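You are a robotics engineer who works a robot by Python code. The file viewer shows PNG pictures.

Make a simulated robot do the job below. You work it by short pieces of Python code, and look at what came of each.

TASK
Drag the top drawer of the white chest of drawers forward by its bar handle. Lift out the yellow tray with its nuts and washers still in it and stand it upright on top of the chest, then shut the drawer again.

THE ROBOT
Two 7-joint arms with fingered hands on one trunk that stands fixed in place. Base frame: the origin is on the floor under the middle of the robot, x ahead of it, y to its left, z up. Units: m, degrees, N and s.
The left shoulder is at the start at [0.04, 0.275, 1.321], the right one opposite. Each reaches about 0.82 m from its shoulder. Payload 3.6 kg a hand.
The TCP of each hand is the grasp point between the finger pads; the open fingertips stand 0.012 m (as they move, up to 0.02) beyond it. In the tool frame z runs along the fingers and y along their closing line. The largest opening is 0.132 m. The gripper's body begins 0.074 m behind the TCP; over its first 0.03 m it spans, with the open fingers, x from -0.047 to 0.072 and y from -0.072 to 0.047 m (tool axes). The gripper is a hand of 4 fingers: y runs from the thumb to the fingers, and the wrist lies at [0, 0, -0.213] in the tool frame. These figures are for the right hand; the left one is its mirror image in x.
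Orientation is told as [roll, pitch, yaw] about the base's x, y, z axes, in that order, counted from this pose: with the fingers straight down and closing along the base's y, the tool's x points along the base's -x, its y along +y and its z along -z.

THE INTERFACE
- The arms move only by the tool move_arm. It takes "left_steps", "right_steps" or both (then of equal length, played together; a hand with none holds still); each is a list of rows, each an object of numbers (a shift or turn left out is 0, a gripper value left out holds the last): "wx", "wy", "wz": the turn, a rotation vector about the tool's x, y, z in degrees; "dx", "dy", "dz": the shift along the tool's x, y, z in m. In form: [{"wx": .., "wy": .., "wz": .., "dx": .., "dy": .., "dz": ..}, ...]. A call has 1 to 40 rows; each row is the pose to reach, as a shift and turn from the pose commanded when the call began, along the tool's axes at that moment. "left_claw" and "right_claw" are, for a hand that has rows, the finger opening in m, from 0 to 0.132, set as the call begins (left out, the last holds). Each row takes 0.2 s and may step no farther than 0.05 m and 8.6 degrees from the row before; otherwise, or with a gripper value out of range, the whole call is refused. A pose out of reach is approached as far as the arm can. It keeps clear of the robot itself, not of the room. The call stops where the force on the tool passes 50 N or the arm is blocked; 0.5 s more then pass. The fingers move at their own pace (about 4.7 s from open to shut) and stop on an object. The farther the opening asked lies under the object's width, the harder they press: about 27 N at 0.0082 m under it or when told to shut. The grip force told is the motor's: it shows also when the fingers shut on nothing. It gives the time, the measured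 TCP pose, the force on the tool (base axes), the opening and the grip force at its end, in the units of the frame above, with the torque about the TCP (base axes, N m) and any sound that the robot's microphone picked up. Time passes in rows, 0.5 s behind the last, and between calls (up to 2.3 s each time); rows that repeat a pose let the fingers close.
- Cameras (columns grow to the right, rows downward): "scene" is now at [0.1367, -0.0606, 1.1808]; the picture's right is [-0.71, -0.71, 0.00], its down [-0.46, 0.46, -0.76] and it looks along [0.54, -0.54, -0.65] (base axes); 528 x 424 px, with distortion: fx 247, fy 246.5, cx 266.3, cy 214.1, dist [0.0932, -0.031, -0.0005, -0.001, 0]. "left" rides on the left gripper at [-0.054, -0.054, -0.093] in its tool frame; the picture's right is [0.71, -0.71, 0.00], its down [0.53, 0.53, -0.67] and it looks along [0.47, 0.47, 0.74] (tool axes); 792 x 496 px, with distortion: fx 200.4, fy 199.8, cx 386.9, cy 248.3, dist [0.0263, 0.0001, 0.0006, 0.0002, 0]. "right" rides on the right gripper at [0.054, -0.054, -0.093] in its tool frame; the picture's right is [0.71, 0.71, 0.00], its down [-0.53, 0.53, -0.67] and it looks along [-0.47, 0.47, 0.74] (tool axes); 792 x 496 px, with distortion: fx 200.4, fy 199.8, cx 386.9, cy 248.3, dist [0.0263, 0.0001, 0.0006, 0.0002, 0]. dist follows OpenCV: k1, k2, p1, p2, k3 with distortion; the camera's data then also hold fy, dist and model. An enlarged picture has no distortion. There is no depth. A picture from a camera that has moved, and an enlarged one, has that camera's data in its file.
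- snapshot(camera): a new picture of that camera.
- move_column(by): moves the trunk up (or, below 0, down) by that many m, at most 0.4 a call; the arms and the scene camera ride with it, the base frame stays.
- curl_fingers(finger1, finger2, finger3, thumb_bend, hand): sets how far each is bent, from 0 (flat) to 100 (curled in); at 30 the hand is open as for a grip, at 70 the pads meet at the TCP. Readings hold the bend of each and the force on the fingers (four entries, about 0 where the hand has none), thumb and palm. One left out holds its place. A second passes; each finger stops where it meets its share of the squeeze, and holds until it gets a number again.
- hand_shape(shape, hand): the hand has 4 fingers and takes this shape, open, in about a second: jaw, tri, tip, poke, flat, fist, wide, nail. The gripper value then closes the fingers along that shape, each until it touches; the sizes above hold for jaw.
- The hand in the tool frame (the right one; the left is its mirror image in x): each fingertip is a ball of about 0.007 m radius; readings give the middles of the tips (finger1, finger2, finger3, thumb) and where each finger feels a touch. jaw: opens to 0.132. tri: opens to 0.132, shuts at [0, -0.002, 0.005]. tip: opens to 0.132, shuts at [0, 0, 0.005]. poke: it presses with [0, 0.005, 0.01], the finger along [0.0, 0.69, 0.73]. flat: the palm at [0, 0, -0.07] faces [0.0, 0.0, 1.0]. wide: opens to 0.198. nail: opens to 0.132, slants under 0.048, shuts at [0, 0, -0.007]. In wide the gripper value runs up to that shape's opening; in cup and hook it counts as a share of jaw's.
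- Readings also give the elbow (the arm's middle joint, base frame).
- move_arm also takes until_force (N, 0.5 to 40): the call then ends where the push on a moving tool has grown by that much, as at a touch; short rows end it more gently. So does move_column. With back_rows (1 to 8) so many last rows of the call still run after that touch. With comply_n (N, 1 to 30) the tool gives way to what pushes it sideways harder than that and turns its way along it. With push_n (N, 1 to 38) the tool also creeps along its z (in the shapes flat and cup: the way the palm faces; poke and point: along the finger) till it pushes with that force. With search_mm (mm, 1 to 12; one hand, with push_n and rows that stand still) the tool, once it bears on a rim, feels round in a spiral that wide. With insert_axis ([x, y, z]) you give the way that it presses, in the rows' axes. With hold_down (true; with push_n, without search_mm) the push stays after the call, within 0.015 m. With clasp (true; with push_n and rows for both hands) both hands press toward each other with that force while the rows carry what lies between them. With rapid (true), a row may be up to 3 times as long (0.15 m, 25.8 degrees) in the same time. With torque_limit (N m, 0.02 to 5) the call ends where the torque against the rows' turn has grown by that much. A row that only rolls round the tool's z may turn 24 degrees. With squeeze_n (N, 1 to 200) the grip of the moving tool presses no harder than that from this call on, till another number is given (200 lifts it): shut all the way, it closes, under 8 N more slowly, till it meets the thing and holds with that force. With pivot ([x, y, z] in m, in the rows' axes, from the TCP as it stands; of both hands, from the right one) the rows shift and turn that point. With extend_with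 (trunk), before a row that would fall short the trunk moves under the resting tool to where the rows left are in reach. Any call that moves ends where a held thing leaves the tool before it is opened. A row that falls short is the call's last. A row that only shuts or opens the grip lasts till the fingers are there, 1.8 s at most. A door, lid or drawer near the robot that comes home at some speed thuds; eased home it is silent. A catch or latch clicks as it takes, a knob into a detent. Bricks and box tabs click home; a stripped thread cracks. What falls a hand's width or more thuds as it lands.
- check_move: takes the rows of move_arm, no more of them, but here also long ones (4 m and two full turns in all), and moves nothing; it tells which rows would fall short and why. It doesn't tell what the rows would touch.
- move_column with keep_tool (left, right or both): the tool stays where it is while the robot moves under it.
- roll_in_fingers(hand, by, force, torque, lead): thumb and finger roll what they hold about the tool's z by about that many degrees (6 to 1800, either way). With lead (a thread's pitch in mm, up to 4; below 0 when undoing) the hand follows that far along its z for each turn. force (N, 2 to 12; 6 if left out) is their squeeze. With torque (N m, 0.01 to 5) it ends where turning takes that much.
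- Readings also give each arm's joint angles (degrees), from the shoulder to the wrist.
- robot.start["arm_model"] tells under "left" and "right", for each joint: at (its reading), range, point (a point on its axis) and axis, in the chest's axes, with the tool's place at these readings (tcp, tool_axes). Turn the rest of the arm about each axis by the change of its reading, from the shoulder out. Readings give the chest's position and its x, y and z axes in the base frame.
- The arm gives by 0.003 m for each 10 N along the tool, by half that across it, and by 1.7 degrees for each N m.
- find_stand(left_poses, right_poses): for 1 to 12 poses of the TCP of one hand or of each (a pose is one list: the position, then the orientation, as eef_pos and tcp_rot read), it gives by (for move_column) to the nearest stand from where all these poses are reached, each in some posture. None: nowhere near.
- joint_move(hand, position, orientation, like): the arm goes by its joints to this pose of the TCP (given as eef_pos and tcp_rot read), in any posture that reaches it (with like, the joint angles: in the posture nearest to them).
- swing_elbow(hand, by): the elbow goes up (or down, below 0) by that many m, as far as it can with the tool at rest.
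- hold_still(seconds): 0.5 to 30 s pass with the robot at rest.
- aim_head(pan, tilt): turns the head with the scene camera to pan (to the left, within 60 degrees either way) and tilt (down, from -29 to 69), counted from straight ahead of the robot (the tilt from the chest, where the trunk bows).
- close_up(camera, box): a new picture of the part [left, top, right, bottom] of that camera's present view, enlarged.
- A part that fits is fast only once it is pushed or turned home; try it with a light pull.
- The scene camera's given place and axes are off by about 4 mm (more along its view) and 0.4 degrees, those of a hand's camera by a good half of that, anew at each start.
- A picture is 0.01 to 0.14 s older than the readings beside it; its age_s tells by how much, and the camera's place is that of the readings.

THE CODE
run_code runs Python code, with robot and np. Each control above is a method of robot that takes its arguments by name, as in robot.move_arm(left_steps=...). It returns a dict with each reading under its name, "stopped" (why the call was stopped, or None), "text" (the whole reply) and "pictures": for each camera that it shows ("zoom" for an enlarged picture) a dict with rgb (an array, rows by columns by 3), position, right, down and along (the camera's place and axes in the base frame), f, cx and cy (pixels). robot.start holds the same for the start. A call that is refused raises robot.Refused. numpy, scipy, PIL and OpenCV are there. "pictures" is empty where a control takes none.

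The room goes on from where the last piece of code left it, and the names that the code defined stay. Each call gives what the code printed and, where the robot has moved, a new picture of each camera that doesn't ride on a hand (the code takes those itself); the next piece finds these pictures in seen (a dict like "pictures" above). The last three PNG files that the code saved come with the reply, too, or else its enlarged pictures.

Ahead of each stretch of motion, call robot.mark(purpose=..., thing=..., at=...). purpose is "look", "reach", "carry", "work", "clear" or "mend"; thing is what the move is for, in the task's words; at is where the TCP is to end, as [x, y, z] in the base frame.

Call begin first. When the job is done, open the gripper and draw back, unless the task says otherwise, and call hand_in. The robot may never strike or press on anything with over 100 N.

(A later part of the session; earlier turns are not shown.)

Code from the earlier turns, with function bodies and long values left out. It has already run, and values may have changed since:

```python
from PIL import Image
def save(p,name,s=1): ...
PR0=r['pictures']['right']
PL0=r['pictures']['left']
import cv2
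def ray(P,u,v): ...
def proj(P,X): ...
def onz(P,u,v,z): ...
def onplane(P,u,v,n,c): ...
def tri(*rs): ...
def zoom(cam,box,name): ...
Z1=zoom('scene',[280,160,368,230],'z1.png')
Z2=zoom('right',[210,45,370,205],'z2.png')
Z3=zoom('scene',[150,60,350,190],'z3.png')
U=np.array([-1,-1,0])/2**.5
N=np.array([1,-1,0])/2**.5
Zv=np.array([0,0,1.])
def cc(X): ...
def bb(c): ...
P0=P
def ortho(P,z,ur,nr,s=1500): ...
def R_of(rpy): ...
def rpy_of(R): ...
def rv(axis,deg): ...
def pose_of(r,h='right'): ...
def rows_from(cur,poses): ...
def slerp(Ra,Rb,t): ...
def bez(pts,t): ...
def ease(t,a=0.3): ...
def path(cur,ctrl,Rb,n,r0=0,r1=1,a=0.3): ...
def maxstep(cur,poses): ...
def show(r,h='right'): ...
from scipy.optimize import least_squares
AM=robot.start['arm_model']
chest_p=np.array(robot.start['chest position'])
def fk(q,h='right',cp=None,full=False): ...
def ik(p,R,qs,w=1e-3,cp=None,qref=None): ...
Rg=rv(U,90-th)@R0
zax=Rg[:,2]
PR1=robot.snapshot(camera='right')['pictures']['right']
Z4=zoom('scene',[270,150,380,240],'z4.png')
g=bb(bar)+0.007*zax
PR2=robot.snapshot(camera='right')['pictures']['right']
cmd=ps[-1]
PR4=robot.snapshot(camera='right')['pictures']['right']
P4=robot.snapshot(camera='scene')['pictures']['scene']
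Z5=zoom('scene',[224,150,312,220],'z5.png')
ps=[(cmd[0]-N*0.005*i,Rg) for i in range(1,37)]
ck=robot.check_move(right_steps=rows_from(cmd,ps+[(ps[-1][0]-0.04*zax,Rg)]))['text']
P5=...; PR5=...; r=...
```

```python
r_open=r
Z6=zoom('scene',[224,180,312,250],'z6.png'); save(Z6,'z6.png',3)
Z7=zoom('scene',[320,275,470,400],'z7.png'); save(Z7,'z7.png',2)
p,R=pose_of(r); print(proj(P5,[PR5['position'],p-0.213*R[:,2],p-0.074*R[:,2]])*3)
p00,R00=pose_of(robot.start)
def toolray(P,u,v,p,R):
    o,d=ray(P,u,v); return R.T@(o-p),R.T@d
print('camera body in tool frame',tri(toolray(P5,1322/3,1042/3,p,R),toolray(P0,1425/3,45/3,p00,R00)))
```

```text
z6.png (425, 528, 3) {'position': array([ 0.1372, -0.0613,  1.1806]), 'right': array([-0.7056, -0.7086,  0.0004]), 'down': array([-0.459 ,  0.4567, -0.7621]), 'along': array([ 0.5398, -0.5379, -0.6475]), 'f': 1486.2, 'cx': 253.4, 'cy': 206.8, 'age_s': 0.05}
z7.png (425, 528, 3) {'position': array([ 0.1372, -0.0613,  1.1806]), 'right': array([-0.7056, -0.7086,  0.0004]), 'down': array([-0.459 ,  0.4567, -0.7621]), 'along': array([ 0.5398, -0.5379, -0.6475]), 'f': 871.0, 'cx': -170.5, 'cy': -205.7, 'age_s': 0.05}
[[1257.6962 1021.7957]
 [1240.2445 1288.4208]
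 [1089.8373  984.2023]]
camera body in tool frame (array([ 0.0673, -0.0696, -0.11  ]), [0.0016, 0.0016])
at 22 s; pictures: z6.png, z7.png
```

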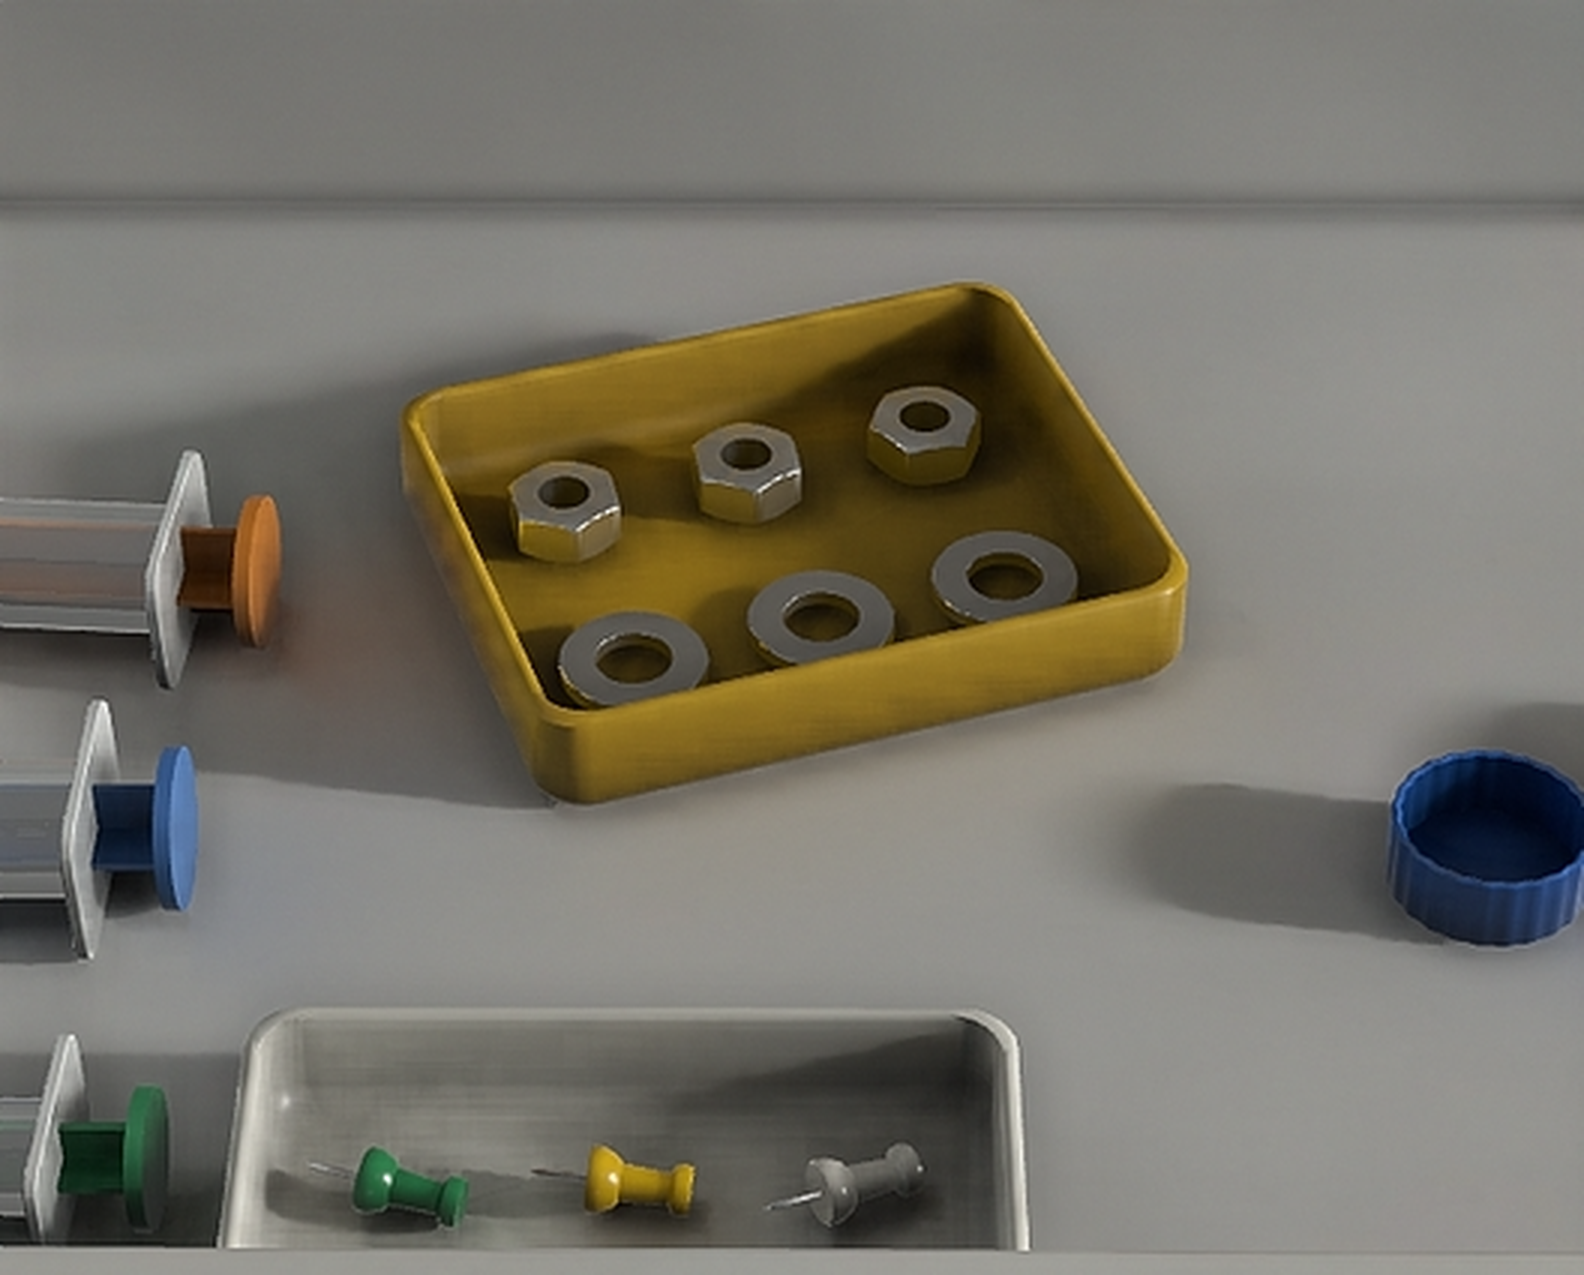

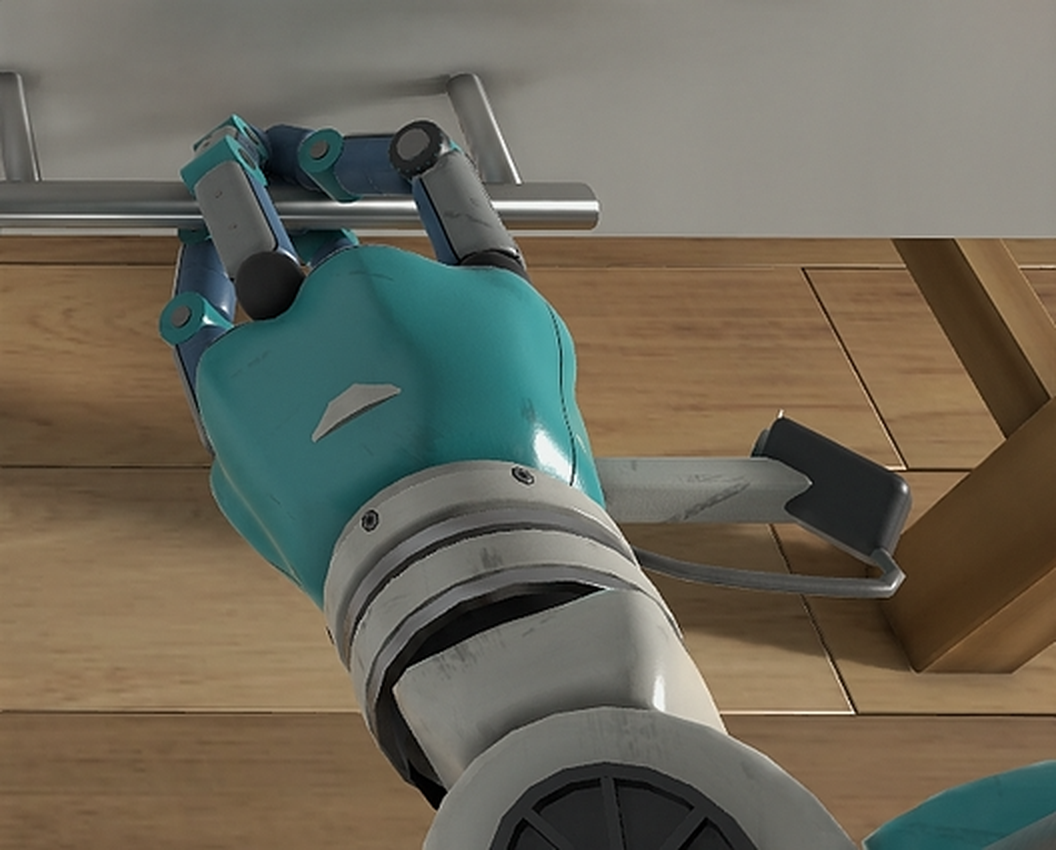

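```python
def corr(P,x):
    Q=dict(P); M=np.array([P['right'],P['down'],P['along']]).T
    Q['position']=np.array(P['position'])+M@x[:3]
    M2=M@cv2.Rodrigues(np.array(x[3:6],float))[0]
    Q['right'],Q['down'],Q['along']=M2.T; return Q
# observations: (point name, cam, picture, pixel, drawer shift key)
obs=[('br','s',Z1,(429,196),0),('bl','s',Z1,(81,196),0),('pf','s',Z1,(368,154),0),
('br','h',Z2,(274,68),0),('bl','h',Z2,(392,421),0),('pf','h',Z2,(211,123),0),
('br','h',PR1,(787.5/2,126/2),0),('bl','h',PR1,(783.5/2,535/2),0),('pf','h',PR1,(750/2,197/2),0),
('br','h',PR2,(753.5/2,73/2),0),('bl','h',PR2,(768/2,634/2),0),('pf','h',PR2,(708/2,202/2),0),
('b2r','h',Z2,(405.5,65),0),('b2l','h',Z2,(467,333),0),('b2r','h',PR1,(1209/2,112/2),0),('b2r','h',PR2,(1383/2,75/2),0),('b2l','h',PR2,(1066/2,522/2),0),
('b2r','s',P0,(1020/3,705/3),0),('b2l','s',P0,(869/3,705/3),0),('b2l','s',Z4,(100,402),0),('bl','s',Z4,(117,200),0),
('b3r','h',Z2,(478.5,63.5),0),('b3l','h',Z2,(515.5,275),0),('b3r','h',PR1,(1478/2,97/2),0),('b3l','h',PR1,(1215/2,405/2),0),('b3l','h',PR2,(1277/2,443/2),0),
('b3r','s',P0,(991/3,810/3),0),('b3l','s',P0,(861/3,809/3),0),
('tbl','s',Z3,(124,150),0),('tbl','h',PR0,(273/2,651/2),0),('tape','s',Z3,(293,181),0),('tape','h',PR0,(195/2,514/2),0),('pad','s',Z3,(449,252),0),('pad','h',PR0,(308/2,314/2),0),
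('br','s',P4,(1133/3,750/3),1),('bl','s',P4,(903/3,748/3),1),('br','h',PR4,(383.5,37),1),
('br','s',Z7,(597/2,206/2),2),('bl','s',P5,(926/3,907/3),2),('br','h',PR5,(385,37),2),('pf','s',Z7,(466/2,85/2),2),
('n1','s',Z5,(590/3,607/3),1),('n2','s',Z5,(750/3,577/3),1),('n3','s',Z5,(908/3,547/3),1),('w1','s',Z5,(652/3,742/3),1),('w2','s',Z5,(818/3,709/3),1),('w3','s',Z5,(979/3,678/3),1),
('n1','s',Z6,(563/3,491/3),2),('n2','s',Z6,(746/3,454/3),2),('n3','s',Z6,(924/3,416/3),2),('w1','s',Z6,(633/3,659/3),2),('w2','s',Z6,(821/3,617/3),2),('w3','s',Z6,(1004/3,576/3),2)]
def ba(obs,tipobs,verbose=True):
    names=sorted({o[0] for o in obs}); sh0=[0,0.213,0.3413]
    X0=[]
    for nme in names:
        rs=[]
        for o in obs:
            if o[0]==nme:
                a,d=ray(o[2],*o[3]); rs.append((a+N*sh0[o[4]],d))
        X0.append(tri(*rs)[0])
    def f(x):
        res=[]; sh=[0,x[12],x[13]]; Nn=N+U*x[14]
        for nme,c,Pp,px,k in obs:
            i=names.index(nme); Q=corr(Pp,x[:6] if c=='s' else x[6:12])
            res+=list((proj(Q,x[15+3*i:18+3*i]-Nn*sh[k])[0]-px)/np.hypot(0.7,Pp['f']*(0.001 if c=='s' else 0.003)))
        for Pp,Xw,px in tipobs: res+=list((proj(corr(Pp,x[6:12]),Xw)[0]-px)/1.5)
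        res+=list(x[:3]/0.004)+list(x[3:6]/0.006)+list(x[6:9]/0.002)+list(x[9:12]/0.004)+[(x[13]-x[12]-0.1283)/0.0007,x[14]/0.005]
        return np.array(res)
    s=least_squares(f,np.r_[np.zeros(12),sh0[1:],0,np.ravel(X0)])
    pts={n_:s.x[15+3*i:18+3*i] for i,n_ in enumerate(names)}
    if verbose:
        print('rms',np.sqrt(np.mean(s.fun**2)),'scene',s.x[:6],'hand',s.x[6:12],s.x[12:15])
        for n_ in names: print(n_,cc(pts[n_]))
    return s.x,pts
def toolpose_from_cam(Pp):
    # nominal mount from the start picture
    M0=np.array([PR0['right'],PR0['down'],PR0['along']]).T; Mc=R00.T@M0; tc=R00.T@(PR0['position']-p00)
    R=np.array([Pp['right'],Pp['down'],Pp['along']]).T@Mc.T
    return Pp['position']-R@tc,R
p1,R1=toolpose_from_cam(PR1)
tipobs=[(PR1,p1+R1@np.array(t),np.array(px)/2) for t,px in zip([[.039,0,.005],[0,.039,.005],[-.039,0,.005],[0,-.039,.005]],[(872,376),(847,525),(690,525),(659,377)])]
xb,pts=ba(obs,tipobs)
```

```text
rms 0.6392440058647282 scene [-0.0091  0.0029  0.0064  0.002  -0.0035  0.0024] hand [ 0.0015  0.0016 -0.0007 -0.0007 -0.0021  0.0014] [ 0.2243  0.3529 -0.    ]
b2l [0.0128 0.7447 0.5708]
b2r [0.1825 0.7445 0.5732]
b3l [0.0131 0.7467 0.3757]
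b3r [0.1824 0.7451 0.3792]
bl [0.0132 0.7433 0.7508]
br [0.1819 0.7427 0.7513]
n1 [-0.0991  1.0758  0.712 ]
n2 [-0.0688  1.0842  0.7132]
n3 [-0.0387  1.0943  0.7135]
pad [0.0938 0.8504 0.8601]
pf [0.1626 0.7819 0.7498]
tape [-0.0851  1.0832  0.8607]
tbl [-0.3523  1.2328  0.8578]
w1 [-0.0867  1.0393  0.7066]
w2 [-0.0563  1.0493  0.707 ]
w3 [-0.0262  1.0611  0.7058]
at 22 s; pictures: none, as the robot has not moved
```

```python
xs=xb[:6]; xh=xb[6:12]
Z6c=corr(Z6,xs); P5c=corr(P5,xs)
zf=0.701
b1=onz(Z6c,605/3,803/3,zf); b2=onz(Z6c,1150/3,678/3,zf); print(cc(b1),cc(b2))
e=(b2-b1)/np.linalg.norm(b2-b1); nn=np.cross(Zv,e); print('yaw',np.degrees(np.arctan2(cc(e)[1],cc(e)[0])))
print('rim',cc(onplane(Z6c,600/3,718/3,nn,b1@nn)),cc(onplane(Z6c,1160/3,593/3,nn,b1@nn)))
print('top edge',cc(onz(P5c,485/3,460/3,0.86)),cc(onz(P5c,1501/3,456/3,0.86)),cc(onz(corr(Z5,xs),264,95/3,0.86)))
print('top under edge',cc(onplane(corr(Z5,xs),264,210/3,N,0.763)))
print('drawer front top',cc(onplane(P5c,800/3,768/3,N,0.782-0.353)))
print('cloth FR',cc(onz(P5c,737/3,434/3,0.86)),'pad FL',cc(onz(P5c,960/3,423/3,0.86)))
Image.fromarray(ortho(Z6c,0.722,(-0.2,0.1),(0.54,0.84),3500)).save('o.png')
```

```text
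[-0.0905  0.6583  0.701 ] [-0.0032  0.6881  0.701 ]
yaw 18.841104229209535
rim [-0.0908  0.6582  0.7189] [-0.0025  0.6883  0.7187]
top edge [-0.3491  0.7702  0.86  ] [0.538  0.7619 0.86  ] [-0.0612  0.7664  0.86  ]
top under edge [-0.0612  0.763   0.8424]
drawer front top [-0.0643  0.429   0.8355]
cloth FR [-0.1263  0.8291  0.86  ] pad FL [0.0936 0.8516 0.86  ]
at 22 s; pictures: o.png
```

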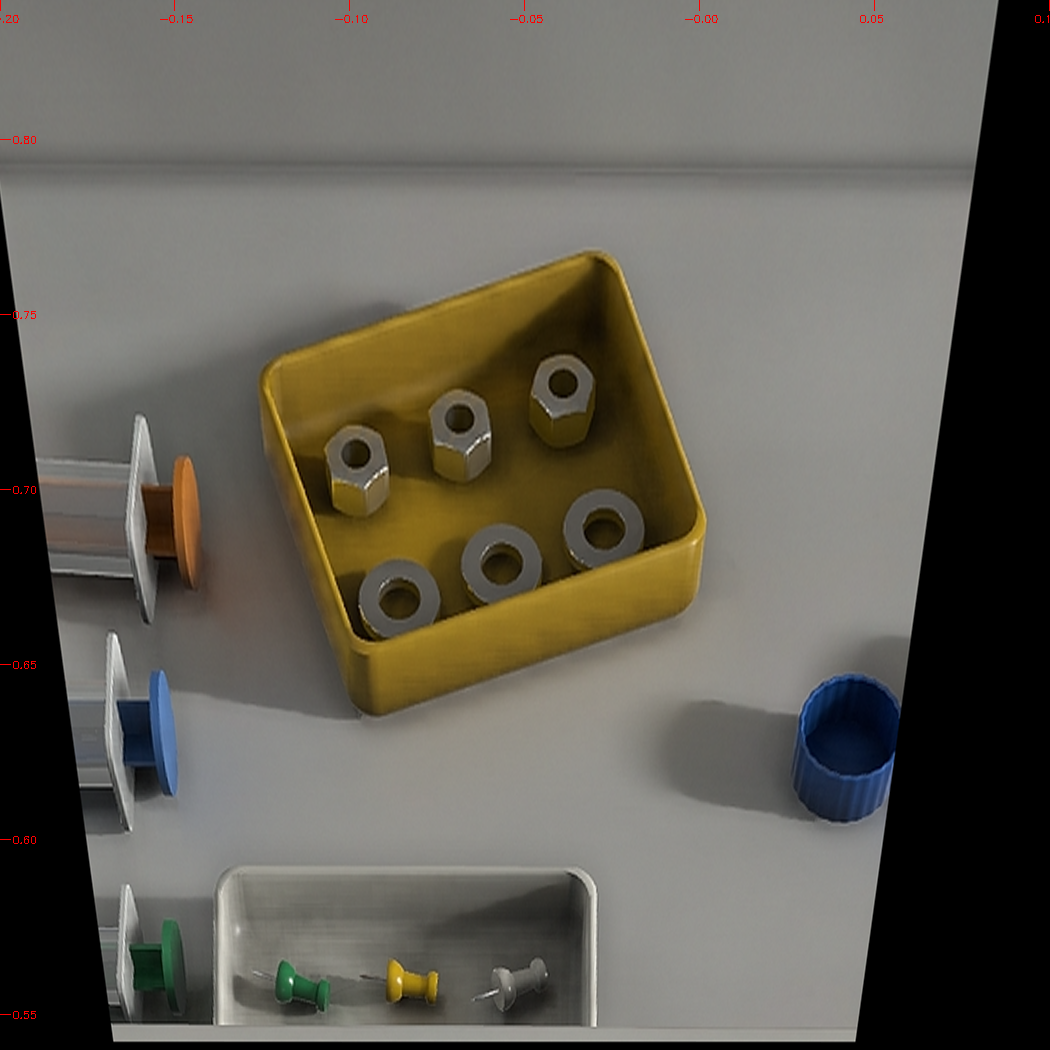

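```python
for px in [(0,494),(100,494),(170,494),(208,270)]: print(cc(onplane(PL0,*px,N,0.189)))
for px in [(1103,765),(1490,776),(1150,858),(1584,878),(1200,980)]: print('front',cc(onplane(PR0,px[0]/2,px[1]/2,U,-0.342)))
def Rtray(yaw,al,side=0):
    # tool x along the tray's long axis (to the right), thumb at the near wall; top of hand leans toward the robot by al
    e=rv(Zv,yaw)@U; m=np.cross(Zv,e)
    R=np.array([-m,-e,-Zv]).T
    return rv(e,al)@rv(m,side)@R
Rt=Rtray(18.5,6); print(np.linalg.det(Rt),'cam dir',cc(Rt@np.array([.707,-.707,0])),'z',cc(Rt[:,2]))
def pose6(p,R): return [float(x) for x in np.r_[p,rpy_of(R)]]
pk=bb([-0.0585,0.7035,0.719])
for u,n,al in [(0.015,0.80,6),(0.015,0.81,6),(0.015,0.82,6),(0.015,0.83,6),(0.015,0.84,6),(0.015,0.83,9),(0.29,0.83,6),(0.29,0.84,6)]:
    o=robot.find_stand(right_poses=[pose6(pk,Rt),pose6(bb([u,n,0.878]),Rtray(5,al))]); print(u,n,al,o['text'])
print(robot.find_stand(right_poses=[pose6(pk,Rt)])['text'])
```

```text
[-0.5104  0.189   1.2213]
[-0.4525  0.189   1.2243]
[-0.4108  0.189   1.2259]
[-0.5115  0.189   1.0427]
front [-0.342   0.1864  0.998 ]
front [-0.342  -0.2067  0.995 ]
front [-0.342   0.1899  1.0726]
front [-0.342  -0.1839  1.0706]
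front [-0.342   0.2032  1.1443]
0.9999999999999994 cam dir [ 0.8936 -0.4425 -0.0739] z [-0.0332  0.0991 -0.9945]
0.015 0.8 6 by: None
0.015 0.81 6 by: None
0.015 0.82 6 by: None
0.015 0.83 6 by: None
0.015 0.84 6 by: None
0.015 0.83 9 by: None
0.29 0.83 6 by: None
0.29 0.84 6 by: None
by: -0.5
at 22 s; pictures: scene
```

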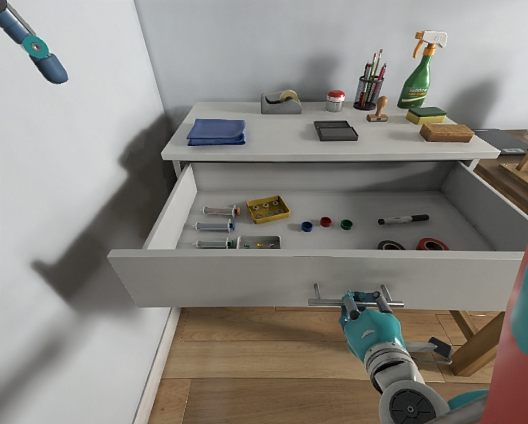

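```python
for dz in (0.12,0.17,0.22):
    cp=chest_p-Zv*dz
    for nm,p,R in [('pick',pk,Rt),('place .81',bb([0.015,0.81,0.878]),Rtray(5,6)),('place .82',bb([0.015,0.82,0.878]),Rtray(5,6)),('place .82/10',bb([0.015,0.82,0.878]),Rtray(5,10))]:
        q,e=ik(p,R,np.array([55,45,-40,40,30,-60,-30.]),cp=cp)
        pts_=fk(q,cp=cp,full=True)[2]
        print(dz,nm,q.round(),round(e,2),'elbow',cc(pts_[3]).round(2),'d',np.linalg.norm(pts_[5]-pts_[1]).round(3))
cur=pose_of(r_open)
for dz in (0.17,):
    way=[(cur[0]-0.05*zax,Rg),(bb([0.1,0.38,1.0]),slerp(Rg,Rt,0.3)),(bb([0,0.6,1.05]),Rt)]
    print('pick',robot.check_move(right_steps=rows_from(cur,way+[(pk+Zv*dz,Rt)]))['text'])
    print('place',robot.check_move(right_steps=rows_from(cur,way+[(bb([0.015,n,0.878+dz]),Rtray(5,6)) for n in np.arange(0.76,0.851,0.01)]))['text'])
```

```text
0.12 pick [ 42.  41. -40.  48.  57. -70. -57.] 0.0 elbow [0.14 0.49 1.02] d 0.572
0.12 place .81 [ 57.  51. -31.  32.  58. -83. -65.] 0.0 elbow [0.14 0.53 1.11] d 0.593
0.12 place .82 [ 63.  46. -26.  16.  51. -80. -73.] 0.0 elbow [0.1  0.52 1.13] d 0.602
0.12 place .82/10 [ 54.  51. -29.  36.  55. -81. -63.] 0.0 elbow [0.15 0.52 1.1 ] d 0.589
0.17 pick [ 42.  47. -38.  59.  58. -77. -53.] 0.0 elbow [0.17 0.5  0.99] d 0.551
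0.17 place .81 [ 59.  56. -36.  38.  64. -88. -62.] 0.0 elbow [0.15 0.53 1.09] d 0.587
0.17 place .82 [ 62.  51. -27.  28.  54. -88. -68.] 0.0 elbow [0.13 0.53 1.09] d 0.596
0.17 place .82/10 [ 57.  55. -30.  41.  57. -87. -61.] 0.0 elbow [0.16 0.53 1.07] d 0.583
0.22 pick [ 43.  51. -36.  66.  60. -83. -50.] 0.0 elbow [0.18 0.51 0.96] d 0.535
0.22 place .81 [ 62.  56. -28.  39.  57. -96. -63.] 0.0 elbow [0.15 0.53 1.05] d 0.585
0.22 place .82 [ 66.  54. -28.  31.  54. -94. -67.] 0.0 elbow [0.13 0.53 1.06] d 0.594
0.22 place .82/10 [ 61.  59. -35.  43.  62. -90. -60.] 0.0 elbow [0.16 0.54 1.05] d 0.58
pick right hand would fall short: row 2, 3, 4 (row 2: joint 4 at its end (1 is at the shoulder); short by 0.048 m and 4.0 degrees; another posture of the arm reaches the last pose; with extend_with the robot looks for a place from which the rows are in reach)
right fingertips at the last pose, as now bent (base frame): [[0.535, -0.451, 0.885], [0.542, -0.448, 0.885], [0.542, -0.455, 0.886], [0.537, -0.459, 0.888]]
place right hand would fall short: row 2, 3, 4, 5, 6, 7, 8, 9, 10, 11, 12, 13 (row 2: joint 4 at its end (1 is at the shoulder); short by 0.048 m and 4.0 degrees; no clear posture reaches the last pose from here; it does with the tool turned by [3.0, -30.0, 2.0] degrees about the base axes; with extend_with the robot looks for a place from which the rows are in reach)
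right fingertips at the last pose, as now bent (base frame): [[0.588, -0.606, 1.044], [0.595, -0.605, 1.043], [0.594, -0.611, 1.045], [0.587, -0.614, 1.046]]
at 22 s; pictures: scene
```

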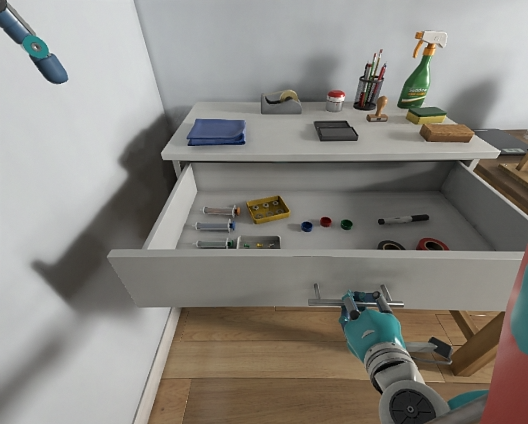

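```python
way=[(cur[0]-0.05*zax,Rg),(bb([0.1,0.36,0.86]),Rg),(bb([0.08,0.42,0.92]),slerp(Rg,Rt,0.15)),(bb([0.04,0.52,0.95]),slerp(Rg,Rt,0.5)),(bb([-0.02,0.6,1.0]),Rt)]
dz=0.17
print('pick',robot.check_move(right_steps=rows_from(cur,way+[(pk+Zv*dz,Rt)]))['text'])
for n in (0.79,0.80,0.81,0.82,0.83,0.84):
    print('place',n,robot.check_move(right_steps=rows_from(cur,way+[(bb([0.015,n,0.878+dz]),Rtray(5,6))]))['text'])
```

```text
pick every row is in reach
right fingertips at the last pose, as now bent (base frame): [[0.535, -0.451, 0.885], [0.542, -0.448, 0.885], [0.542, -0.455, 0.886], [0.537, -0.459, 0.888]]
place 0.79 every row is in reach
right fingertips at the last pose, as now bent (base frame): [[0.545, -0.564, 1.044], [0.553, -0.563, 1.044], [0.551, -0.569, 1.045], [0.545, -0.572, 1.047]]
place 0.8 every row is in reach
right fingertips at the last pose, as now bent (base frame): [[0.552, -0.571, 1.044], [0.56, -0.57, 1.044], [0.558, -0.576, 1.045], [0.552, -0.579, 1.047]]
place 0.81 every row is in reach
right fingertips at the last pose, as now bent (base frame): [[0.559, -0.578, 1.044], [0.567, -0.577, 1.044], [0.565, -0.583, 1.045], [0.559, -0.586, 1.046]]
place 0.82 every row is in reach
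right fingertips at the last pose, as now bent (base frame): [[0.566, -0.585, 1.044], [0.574, -0.584, 1.044], [0.572, -0.59, 1.045], [0.566, -0.593, 1.046]]
place 0.83 every row is in reach
right fingertips at the last pose, as now bent (base frame): [[0.573, -0.592, 1.044], [0.581, -0.591, 1.044], [0.579, -0.597, 1.045], [0.573, -0.6, 1.046]]
place 0.84 right hand would fall short: row 6 (row 6: the arm is stretched; short by 0.013 m and 1.0 degrees; no clear posture reaches the last pose from here; it does with the tool turned by [3.0, -30.0, 2.0] degrees about the base axes; with extend_with the robot looks for a place from which the rows are in reach)
right fingertips at the last pose, as now bent (base frame): [[0.581, -0.599, 1.044], [0.588, -0.598, 1.043], [0.587, -0.604, 1.045], [0.58, -0.607, 1.046]]
at 22 s; pictures: scene
```

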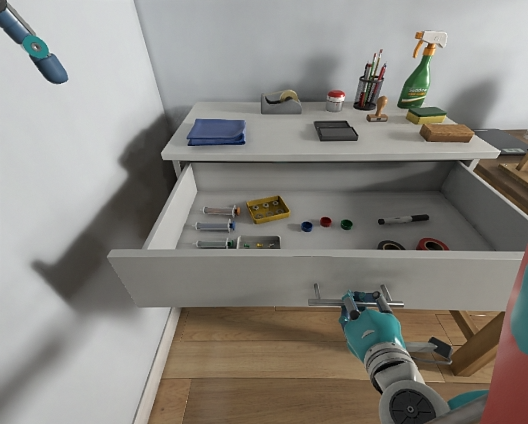

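```python
robot.mark(purpose='look',thing='room under the left arm, before lowering the trunk to the yellow tray',at=[float(x) for x in r_open['right_eef_pos']])
r=robot.aim_head(pan=45,tilt=-10); show(r,'left')
P6=robot.snapshot(camera='scene')['pictures']['scene']; save(P6,'s6.png',3); print(cc(P6['position']))
```

```text
stopped: None t 24.4 chest coords [-0.2771  0.3139  1.1313]
time: 24.4
left_eef_pos: [0.4179, -0.026, 1.1313]
left_tcp_rot: [-0.1, 0.1, 0.0]
left_ft_force: [-0.1, 0.2, 0.5]
left_moment: [0.03, -0.01, -0.01]
left_gripper_width: 0.1318
left_gripper_force: 0.0
left_shape: jaw
left_bend: [30.0, 30.0, 30.0, 30.0]
left_finger forces: [0.0, 0.0, 0.0, 0.1, 0.0, 0.1]
left_fingertips: [[-0.0725, 0.0, 0.0046], [-0.0002, 0.0733, 0.005], [0.0733, -0.0006, 0.0048], [0.0, -0.0725, 0.0059]]
left_joint angles: [104.7, 22.0, -87.5, 84.5, -73.0, 78.0, -9.5]
left_elbow: [0.342, 0.25, 1.3968]
trunk travel left (down, up): [-0.573, 0.103]
chest position: [0.0023, -0.0007, 1.2948]
chest axes: [[1.0, 0.0, -0.0039], [0.0, 1.0, 0.0007], [0.0039, -0.0007, 1.0]]
head pan, tilt: [45.1, -10.0]
[-0.1391  0.0547  1.2611]
at 24 s; pictures: scene, s6.png
```

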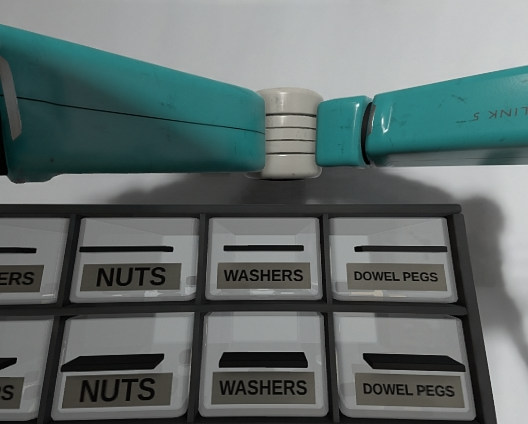

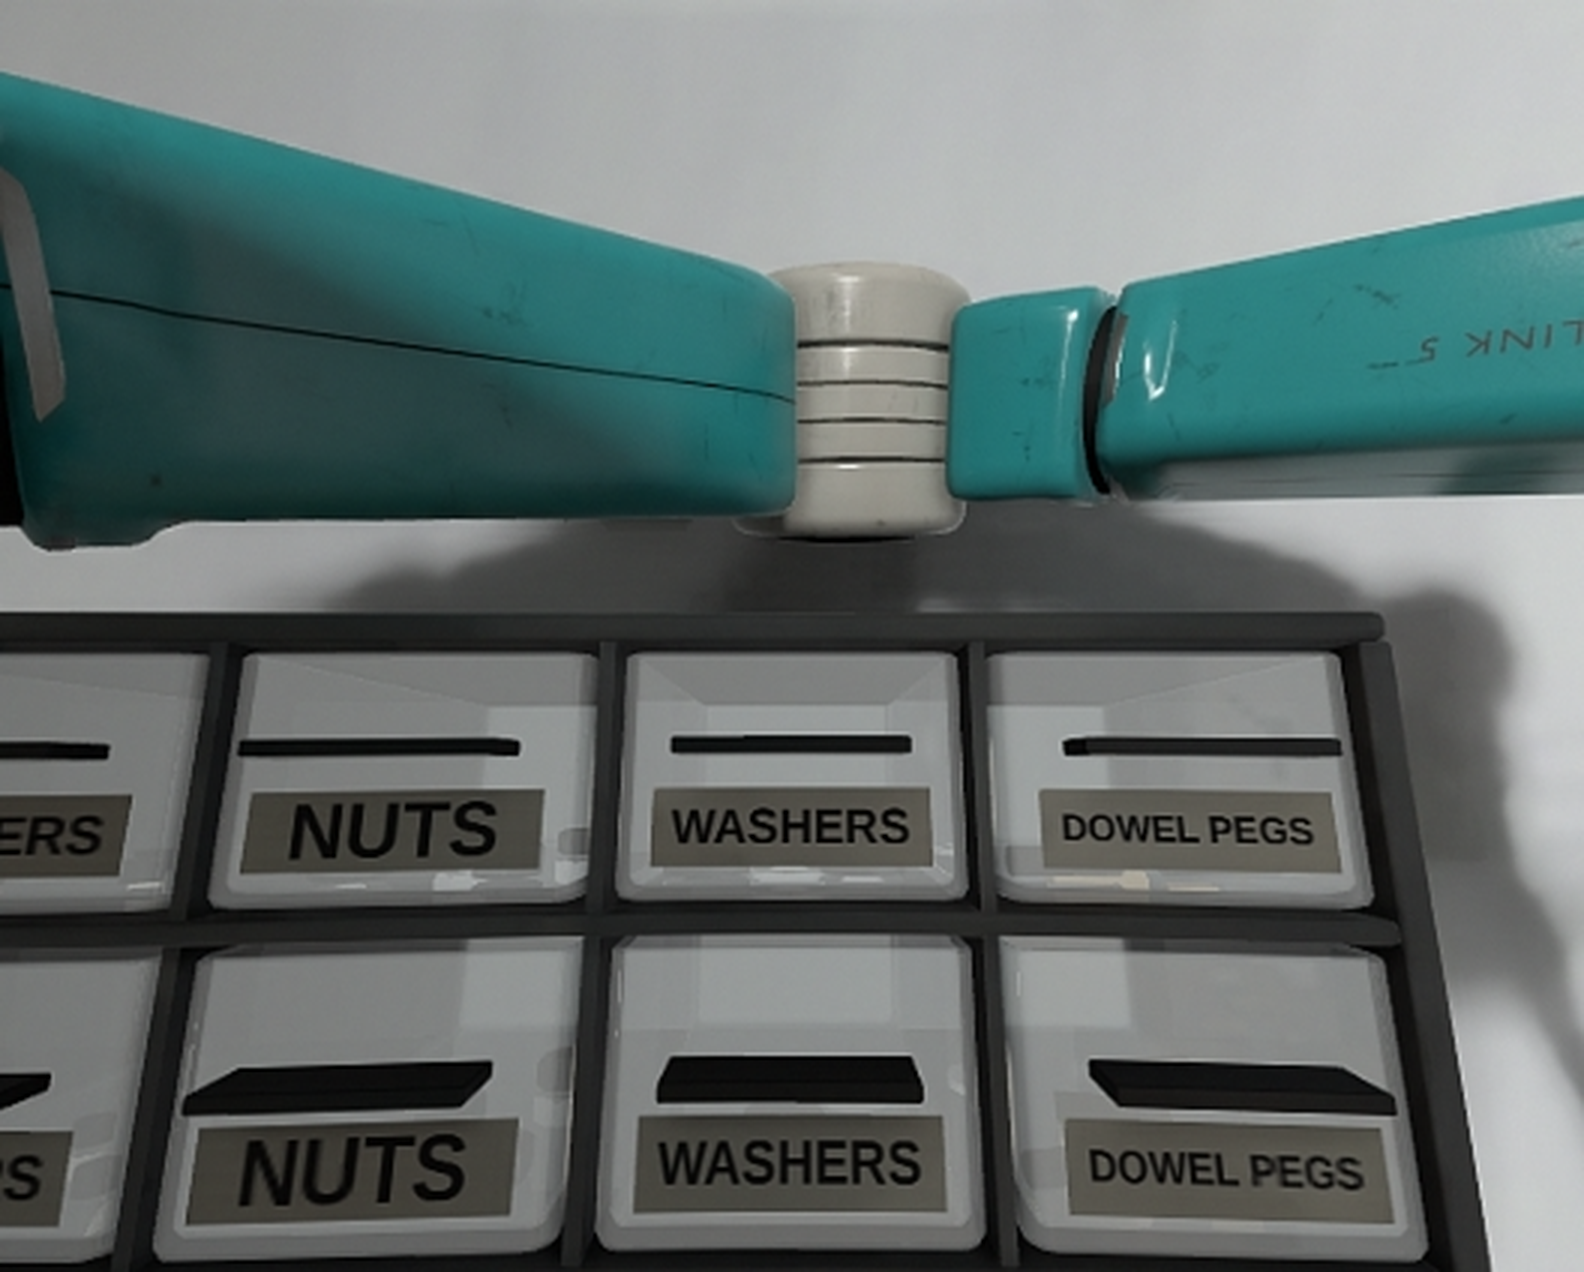

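```python
P6c=corr(P6,xs)
for Pp in (P6,P6c):
    print('top corner',cc(onplane(Pp,1383/3,613/3,U,-0.342)),'next',cc(onplane(Pp,1400/3,930/3,U,-0.342)),cc(onplane(Pp,985/3,925/3,U,-0.342)),cc(onplane(Pp,593/3,925/3,U,-0.342)))
    a=onplane(Pp,1330/3,1063/3,U,-0.342); print('pull root',cc(a),'tip',cc(onplane(Pp,1393/3,1098/3,N,a@N)))
    a=onplane(Pp,240/3,1069/3,U,-0.342); print('pull root',cc(a),'tip',cc(onplane(Pp,186/3,1098/3,N,a@N)))
qL=np.array(r['left_joint angles']); pL,RL,ptsL=fk(qL,'left',full=True)
print([cc(x).round(3) for x in ptsL]); print(proj(P6c,ptsL[1:6])*3)
ZL=zoom('left',[300,220,420,370],'zl.png')
PL1=robot.snapshot(camera='left')['pictures']['left']
print(proj(PL1,ptsL[:3])*2)
# link half-widths from silhouettes
def linedist(o,d,a,b):
    n_=np.cross(d,b-a); n_/=np.linalg.norm(n_); return abs((a-o)@n_)
for px in [(0,72),(50,548),(400,172),(400,517),(700,257)]: print('upper',px,linedist(*ray(P6c,px[0]/3,px[1]/3),ptsL[1],ptsL[2]))
for px in [(1200,272),(1200,497),(1580,197),(1580,493)]: print('fore',px,linedist(*ray(P6c,px[0]/3,px[1]/3),ptsL[4],ptsL[5]))
```

```text
top corner [-0.342   0.2115  1.3047] next [-0.342   0.2039  1.2239] [-0.342   0.1022  1.2231] [-0.342   0.0018  1.2234]
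pull root [-0.342   0.1827  1.1934] tip [-0.3228  0.1827  1.1933]
pull root [-0.342  -0.0798  1.1928] tip [-0.3261 -0.0798  1.1927]
top corner [-0.342   0.1961  1.3015] next [-0.342   0.1885  1.2237] [-0.342   0.0906  1.223 ] [-0.342  -0.0064  1.2234]
pull root [-0.342   0.1681  1.1943] tip [-0.3234  0.1681  1.1942]
pull root [-0.342  -0.0855  1.1938] tip [-0.3267 -0.0855  1.1937]
[array([-0.166, -0.138,  1.297]), array([-0.222, -0.167,  1.321]), array([-0.287, -0.104,  1.346]), array([-0.418,  0.066,  1.397]), array([-0.387,  0.157,  1.386]), array([-0.276,  0.313,  1.345]), array([-0.276,  0.313,  1.29 ])]
[[ 113.1532  490.6099]
 [  35.1938  335.5012]
 [ 852.395   418.4644]
 [1125.8115  400.7478]
 [2067.9852  342.6495]]
zl.png (498, 792, 3) {'position': array([ 0.4716, -0.0808,  1.2225]), 'right': array([-0.7061, -0.7081,  0.0015]), 'down': array([-0.5256,  0.5256,  0.669 ]), 'along': array([-0.4745,  0.4716, -0.7432]), 'f': 669.9, 'cx': 485.2, 'cy': 94.6, 'age_s': 0.031}
[[ 931.0665 1128.6752]
 [ 850.4059 1183.6592]
 [ 754.2905 1323.3873]]
upper (0, 72) 0.04369840833846484
upper (50, 548) 0.04103191775997025
upper (400, 172) 0.0468561085293801
upper (400, 517) 0.03542135808749279
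upper (700, 257) 0.04895718731814112
fore (1200, 272) 0.035197113612784596
fore (1200, 497) 0.03283110443453876
fore (1580, 197) 0.035670276426204815
fore (1580, 493) 0.03423986395214013
at 24 s; pictures: zl.png
```

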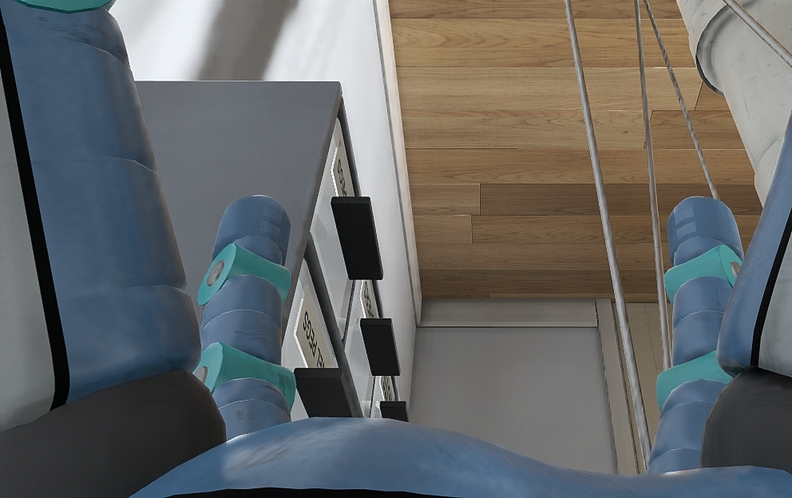

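```python
loL,hiL=np.array(AM['left']['range']).T
def boxd(c,lo_,hi_): return np.linalg.norm(np.maximum(0,np.maximum(np.array(lo_)-c,c-np.array(hi_))))
def clearL(q,dz=0):
    p,R,pt=fk(q,'left',cp=chest_p-Zv*dz,full=True); out=[]
    for a,b,rad in [(pt[1],pt[3],0.055),(pt[3],pt[3],0.07),(pt[3],pt[5],0.045),(pt[5],p,0.08)]:
        m=9
        for t in np.linspace(0,1,15):
            c=cc(a+(b-a)*t)
            m=min(m,boxd(c,[-0.52,-0.21,0.995],[-0.342,0.195,1.304])-rad,boxd(c,[-0.52,-0.19,1.03],[-0.322,0.17,1.273])-rad,c[0]+0.5-rad)
        out.append(round(m,3))
    return out,cc(p).round(3),cc(pt[3]).round(3)
def wristfit(q4,Rw):
    s=least_squares(lambda w:cv2.Rodrigues(Rw.T@fk(np.r_[q4,w],'left')[1])[0].ravel(),qL[4:]); return np.r_[q4,s.x]
for q4 in ([140,8,-88,70],[145,10,-95,65],[145,10,-110,65],[150,12,-115,60],[145,8,-120,60]):
    q=wristfit(np.array(q4,float),RL); p,R=fk(q,'left')
    Pv=dict(PL1); Pv['position']=PL1['position']+(p-pL)
    print(q.round(),clearL(q,0.15),'shoulder px',proj(Pv,[bb([-0.3,-0.167,1.33])])[0]*2)
    print('   path min',np.min([clearL(qL+(q-qL)*s)[0] for s in np.linspace(0,1,11)],0),'start',clearL(qL)[0])
```

```text
[140.   8. -88.  70. -39.  82.  -6.] ([np.float64(0.034), np.float64(0.048), np.float64(0.073), np.float64(0.195)], array([-0.082,  0.304,  1.151]), array([-0.252,  0.07 ,  1.38 ])) shoulder px [555.7522 863.0978]
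   path min [0.004 0.012 0.02  0.055] start [np.float64(0.004), np.float64(0.012), np.float64(0.02), np.float64(0.055)]
[145.  10. -95.  65. -31.  85. -14.] ([np.float64(0.04), np.float64(0.068), np.float64(0.093), np.float64(0.177)], array([-0.106,  0.309,  1.187]), array([-0.243,  0.053,  1.4  ])) shoulder px [593.9445 816.6987]
   path min [0.004 0.012 0.02  0.055] start [np.float64(0.004), np.float64(0.012), np.float64(0.02), np.float64(0.055)]
[ 145.   10. -110.   65.  -23.   79.  -26.] ([np.float64(0.037), np.float64(0.061), np.float64(0.086), np.float64(0.142)], array([-0.167,  0.332,  1.155]), array([-0.249,  0.056,  1.396])) shoulder px [647.1255 860.8936]
   path min [0.004 0.012 0.02  0.055] start [np.float64(0.004), np.float64(0.012), np.float64(0.02), np.float64(0.055)]
[ 150.   12. -115.   60.  -16.   86.  -32.] ([np.float64(0.043), np.float64(0.082), np.float64(0.107), np.float64(0.123)], array([-0.182,  0.321,  1.212]), array([-0.239,  0.037,  1.416])) shoulder px [670.9279 790.8932]
   path min [0.004 0.012 0.02  0.055] start [np.float64(0.004), np.float64(0.012), np.float64(0.02), np.float64(0.055)]
[ 145.    8. -120.   60.  -16.   79.  -35.] ([np.float64(0.038), np.float64(0.059), np.float64(0.084), np.float64(0.125)], array([-0.205,  0.348,  1.15 ]), array([-0.246,  0.062,  1.39 ])) shoulder px [685.3702 868.6851]
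   path min [0.004 0.012 0.02  0.055] start [np.float64(0.004), np.float64(0.012), np.float64(0.02), np.float64(0.055)]
at 24 s; pictures: none, as the robot has not moved
```

```python
qLt=np.array([150,10,-118,58,-16,99,-40.]); pLt,RLt=fk(qLt,'left'); print(clearL(qLt,0.15),clearL(qLt,0))
print([clearL(qL+(qLt-qL)*s)[0] for s in (0.1,0.2,0.4,0.7)])
robot.mark(purpose='clear',thing='left arm, off the wall cabinet so the trunk can sink to the yellow tray',at=[float(x) for x in pLt])
r=robot.joint_move(hand='left',position=[float(x) for x in pLt],orientation=[float(x) for x in rpy_of(RLt)],like=[float(x) for x in qLt]); show(r,'left')
P7=robot.snapshot(camera='scene')['pictures']['scene']; save(P7,'s7.png',2)
PL2=robot.snapshot(camera='left')['pictures']['left']; save(PL2,'l2.png',2)
robot.mark(purpose='look',thing='yellow tray in the top drawer',at=[float(x) for x in r['right_eef_pos']])
r=robot.aim_head(pan=-45,tilt=40); print(r['stopped'],r['head pan, tilt'])
```

```text
([np.float64(0.046), np.float64(0.083), np.float64(0.108), np.float64(0.084)], array([-0.202,  0.283,  1.211]), array([-0.233,  0.043,  1.411])) ([np.float64(0.069), np.float64(0.197), np.float64(0.222), np.float64(0.094)], array([-0.202,  0.283,  1.361]), array([-0.233,  0.043,  1.561]))
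[[np.float64(0.018), np.float64(0.027), np.float64(0.039), np.float64(0.051)], [np.float64(0.03), np.float64(0.042), np.float64(0.06), np.float64(0.048)], [np.float64(0.052), np.float64(0.077), np.float64(0.102), np.float64(0.046)], [np.float64(0.065), np.float64(0.135), np.float64(0.16), np.float64(0.056)]]
stopped: None t 27.1 chest coords [-0.2023  0.2816  1.3594]
time: 27.1
left_eef_pos: [0.3422, -0.0561, 1.3594]
left_tcp_rot: [11.6, 6.5, -4.8]
left_ft_force: [0.7, -0.4, 0.1]
left_moment: [-0.02, 0.01, -0.02]
left_gripper_width: 0.1318
left_gripper_force: 0.0
left_shape: jaw
left_bend: [30.0, 30.0, 30.0, 30.0]
left_finger forces: [0.0, 0.1, 0.0, 0.0, 0.0, 0.0]
left_fingertips: [[-0.0725, 0.0, 0.0046], [-0.0002, 0.0733, 0.005], [0.0733, -0.0006, 0.0048], [0.0, -0.0725, 0.0059]]
left_joint angles: [148.4, 11.6, -113.8, 59.0, -19.8, 99.4, -37.1]
left_elbow: [0.204, 0.1408, 1.5599]
trunk travel left (down, up): [-0.573, 0.103]
chest position: [0.0016, -0.0004, 1.2967]
chest axes: [[1.0, 0.0, -0.0032], [0.0, 1.0, 0.0006], [0.0032, -0.0006, 1.0]]
head pan, tilt: [45.1, -10.0]
None [-45.0, 40.1]
at 29 s; pictures: scene, s7.png, l2.png
```

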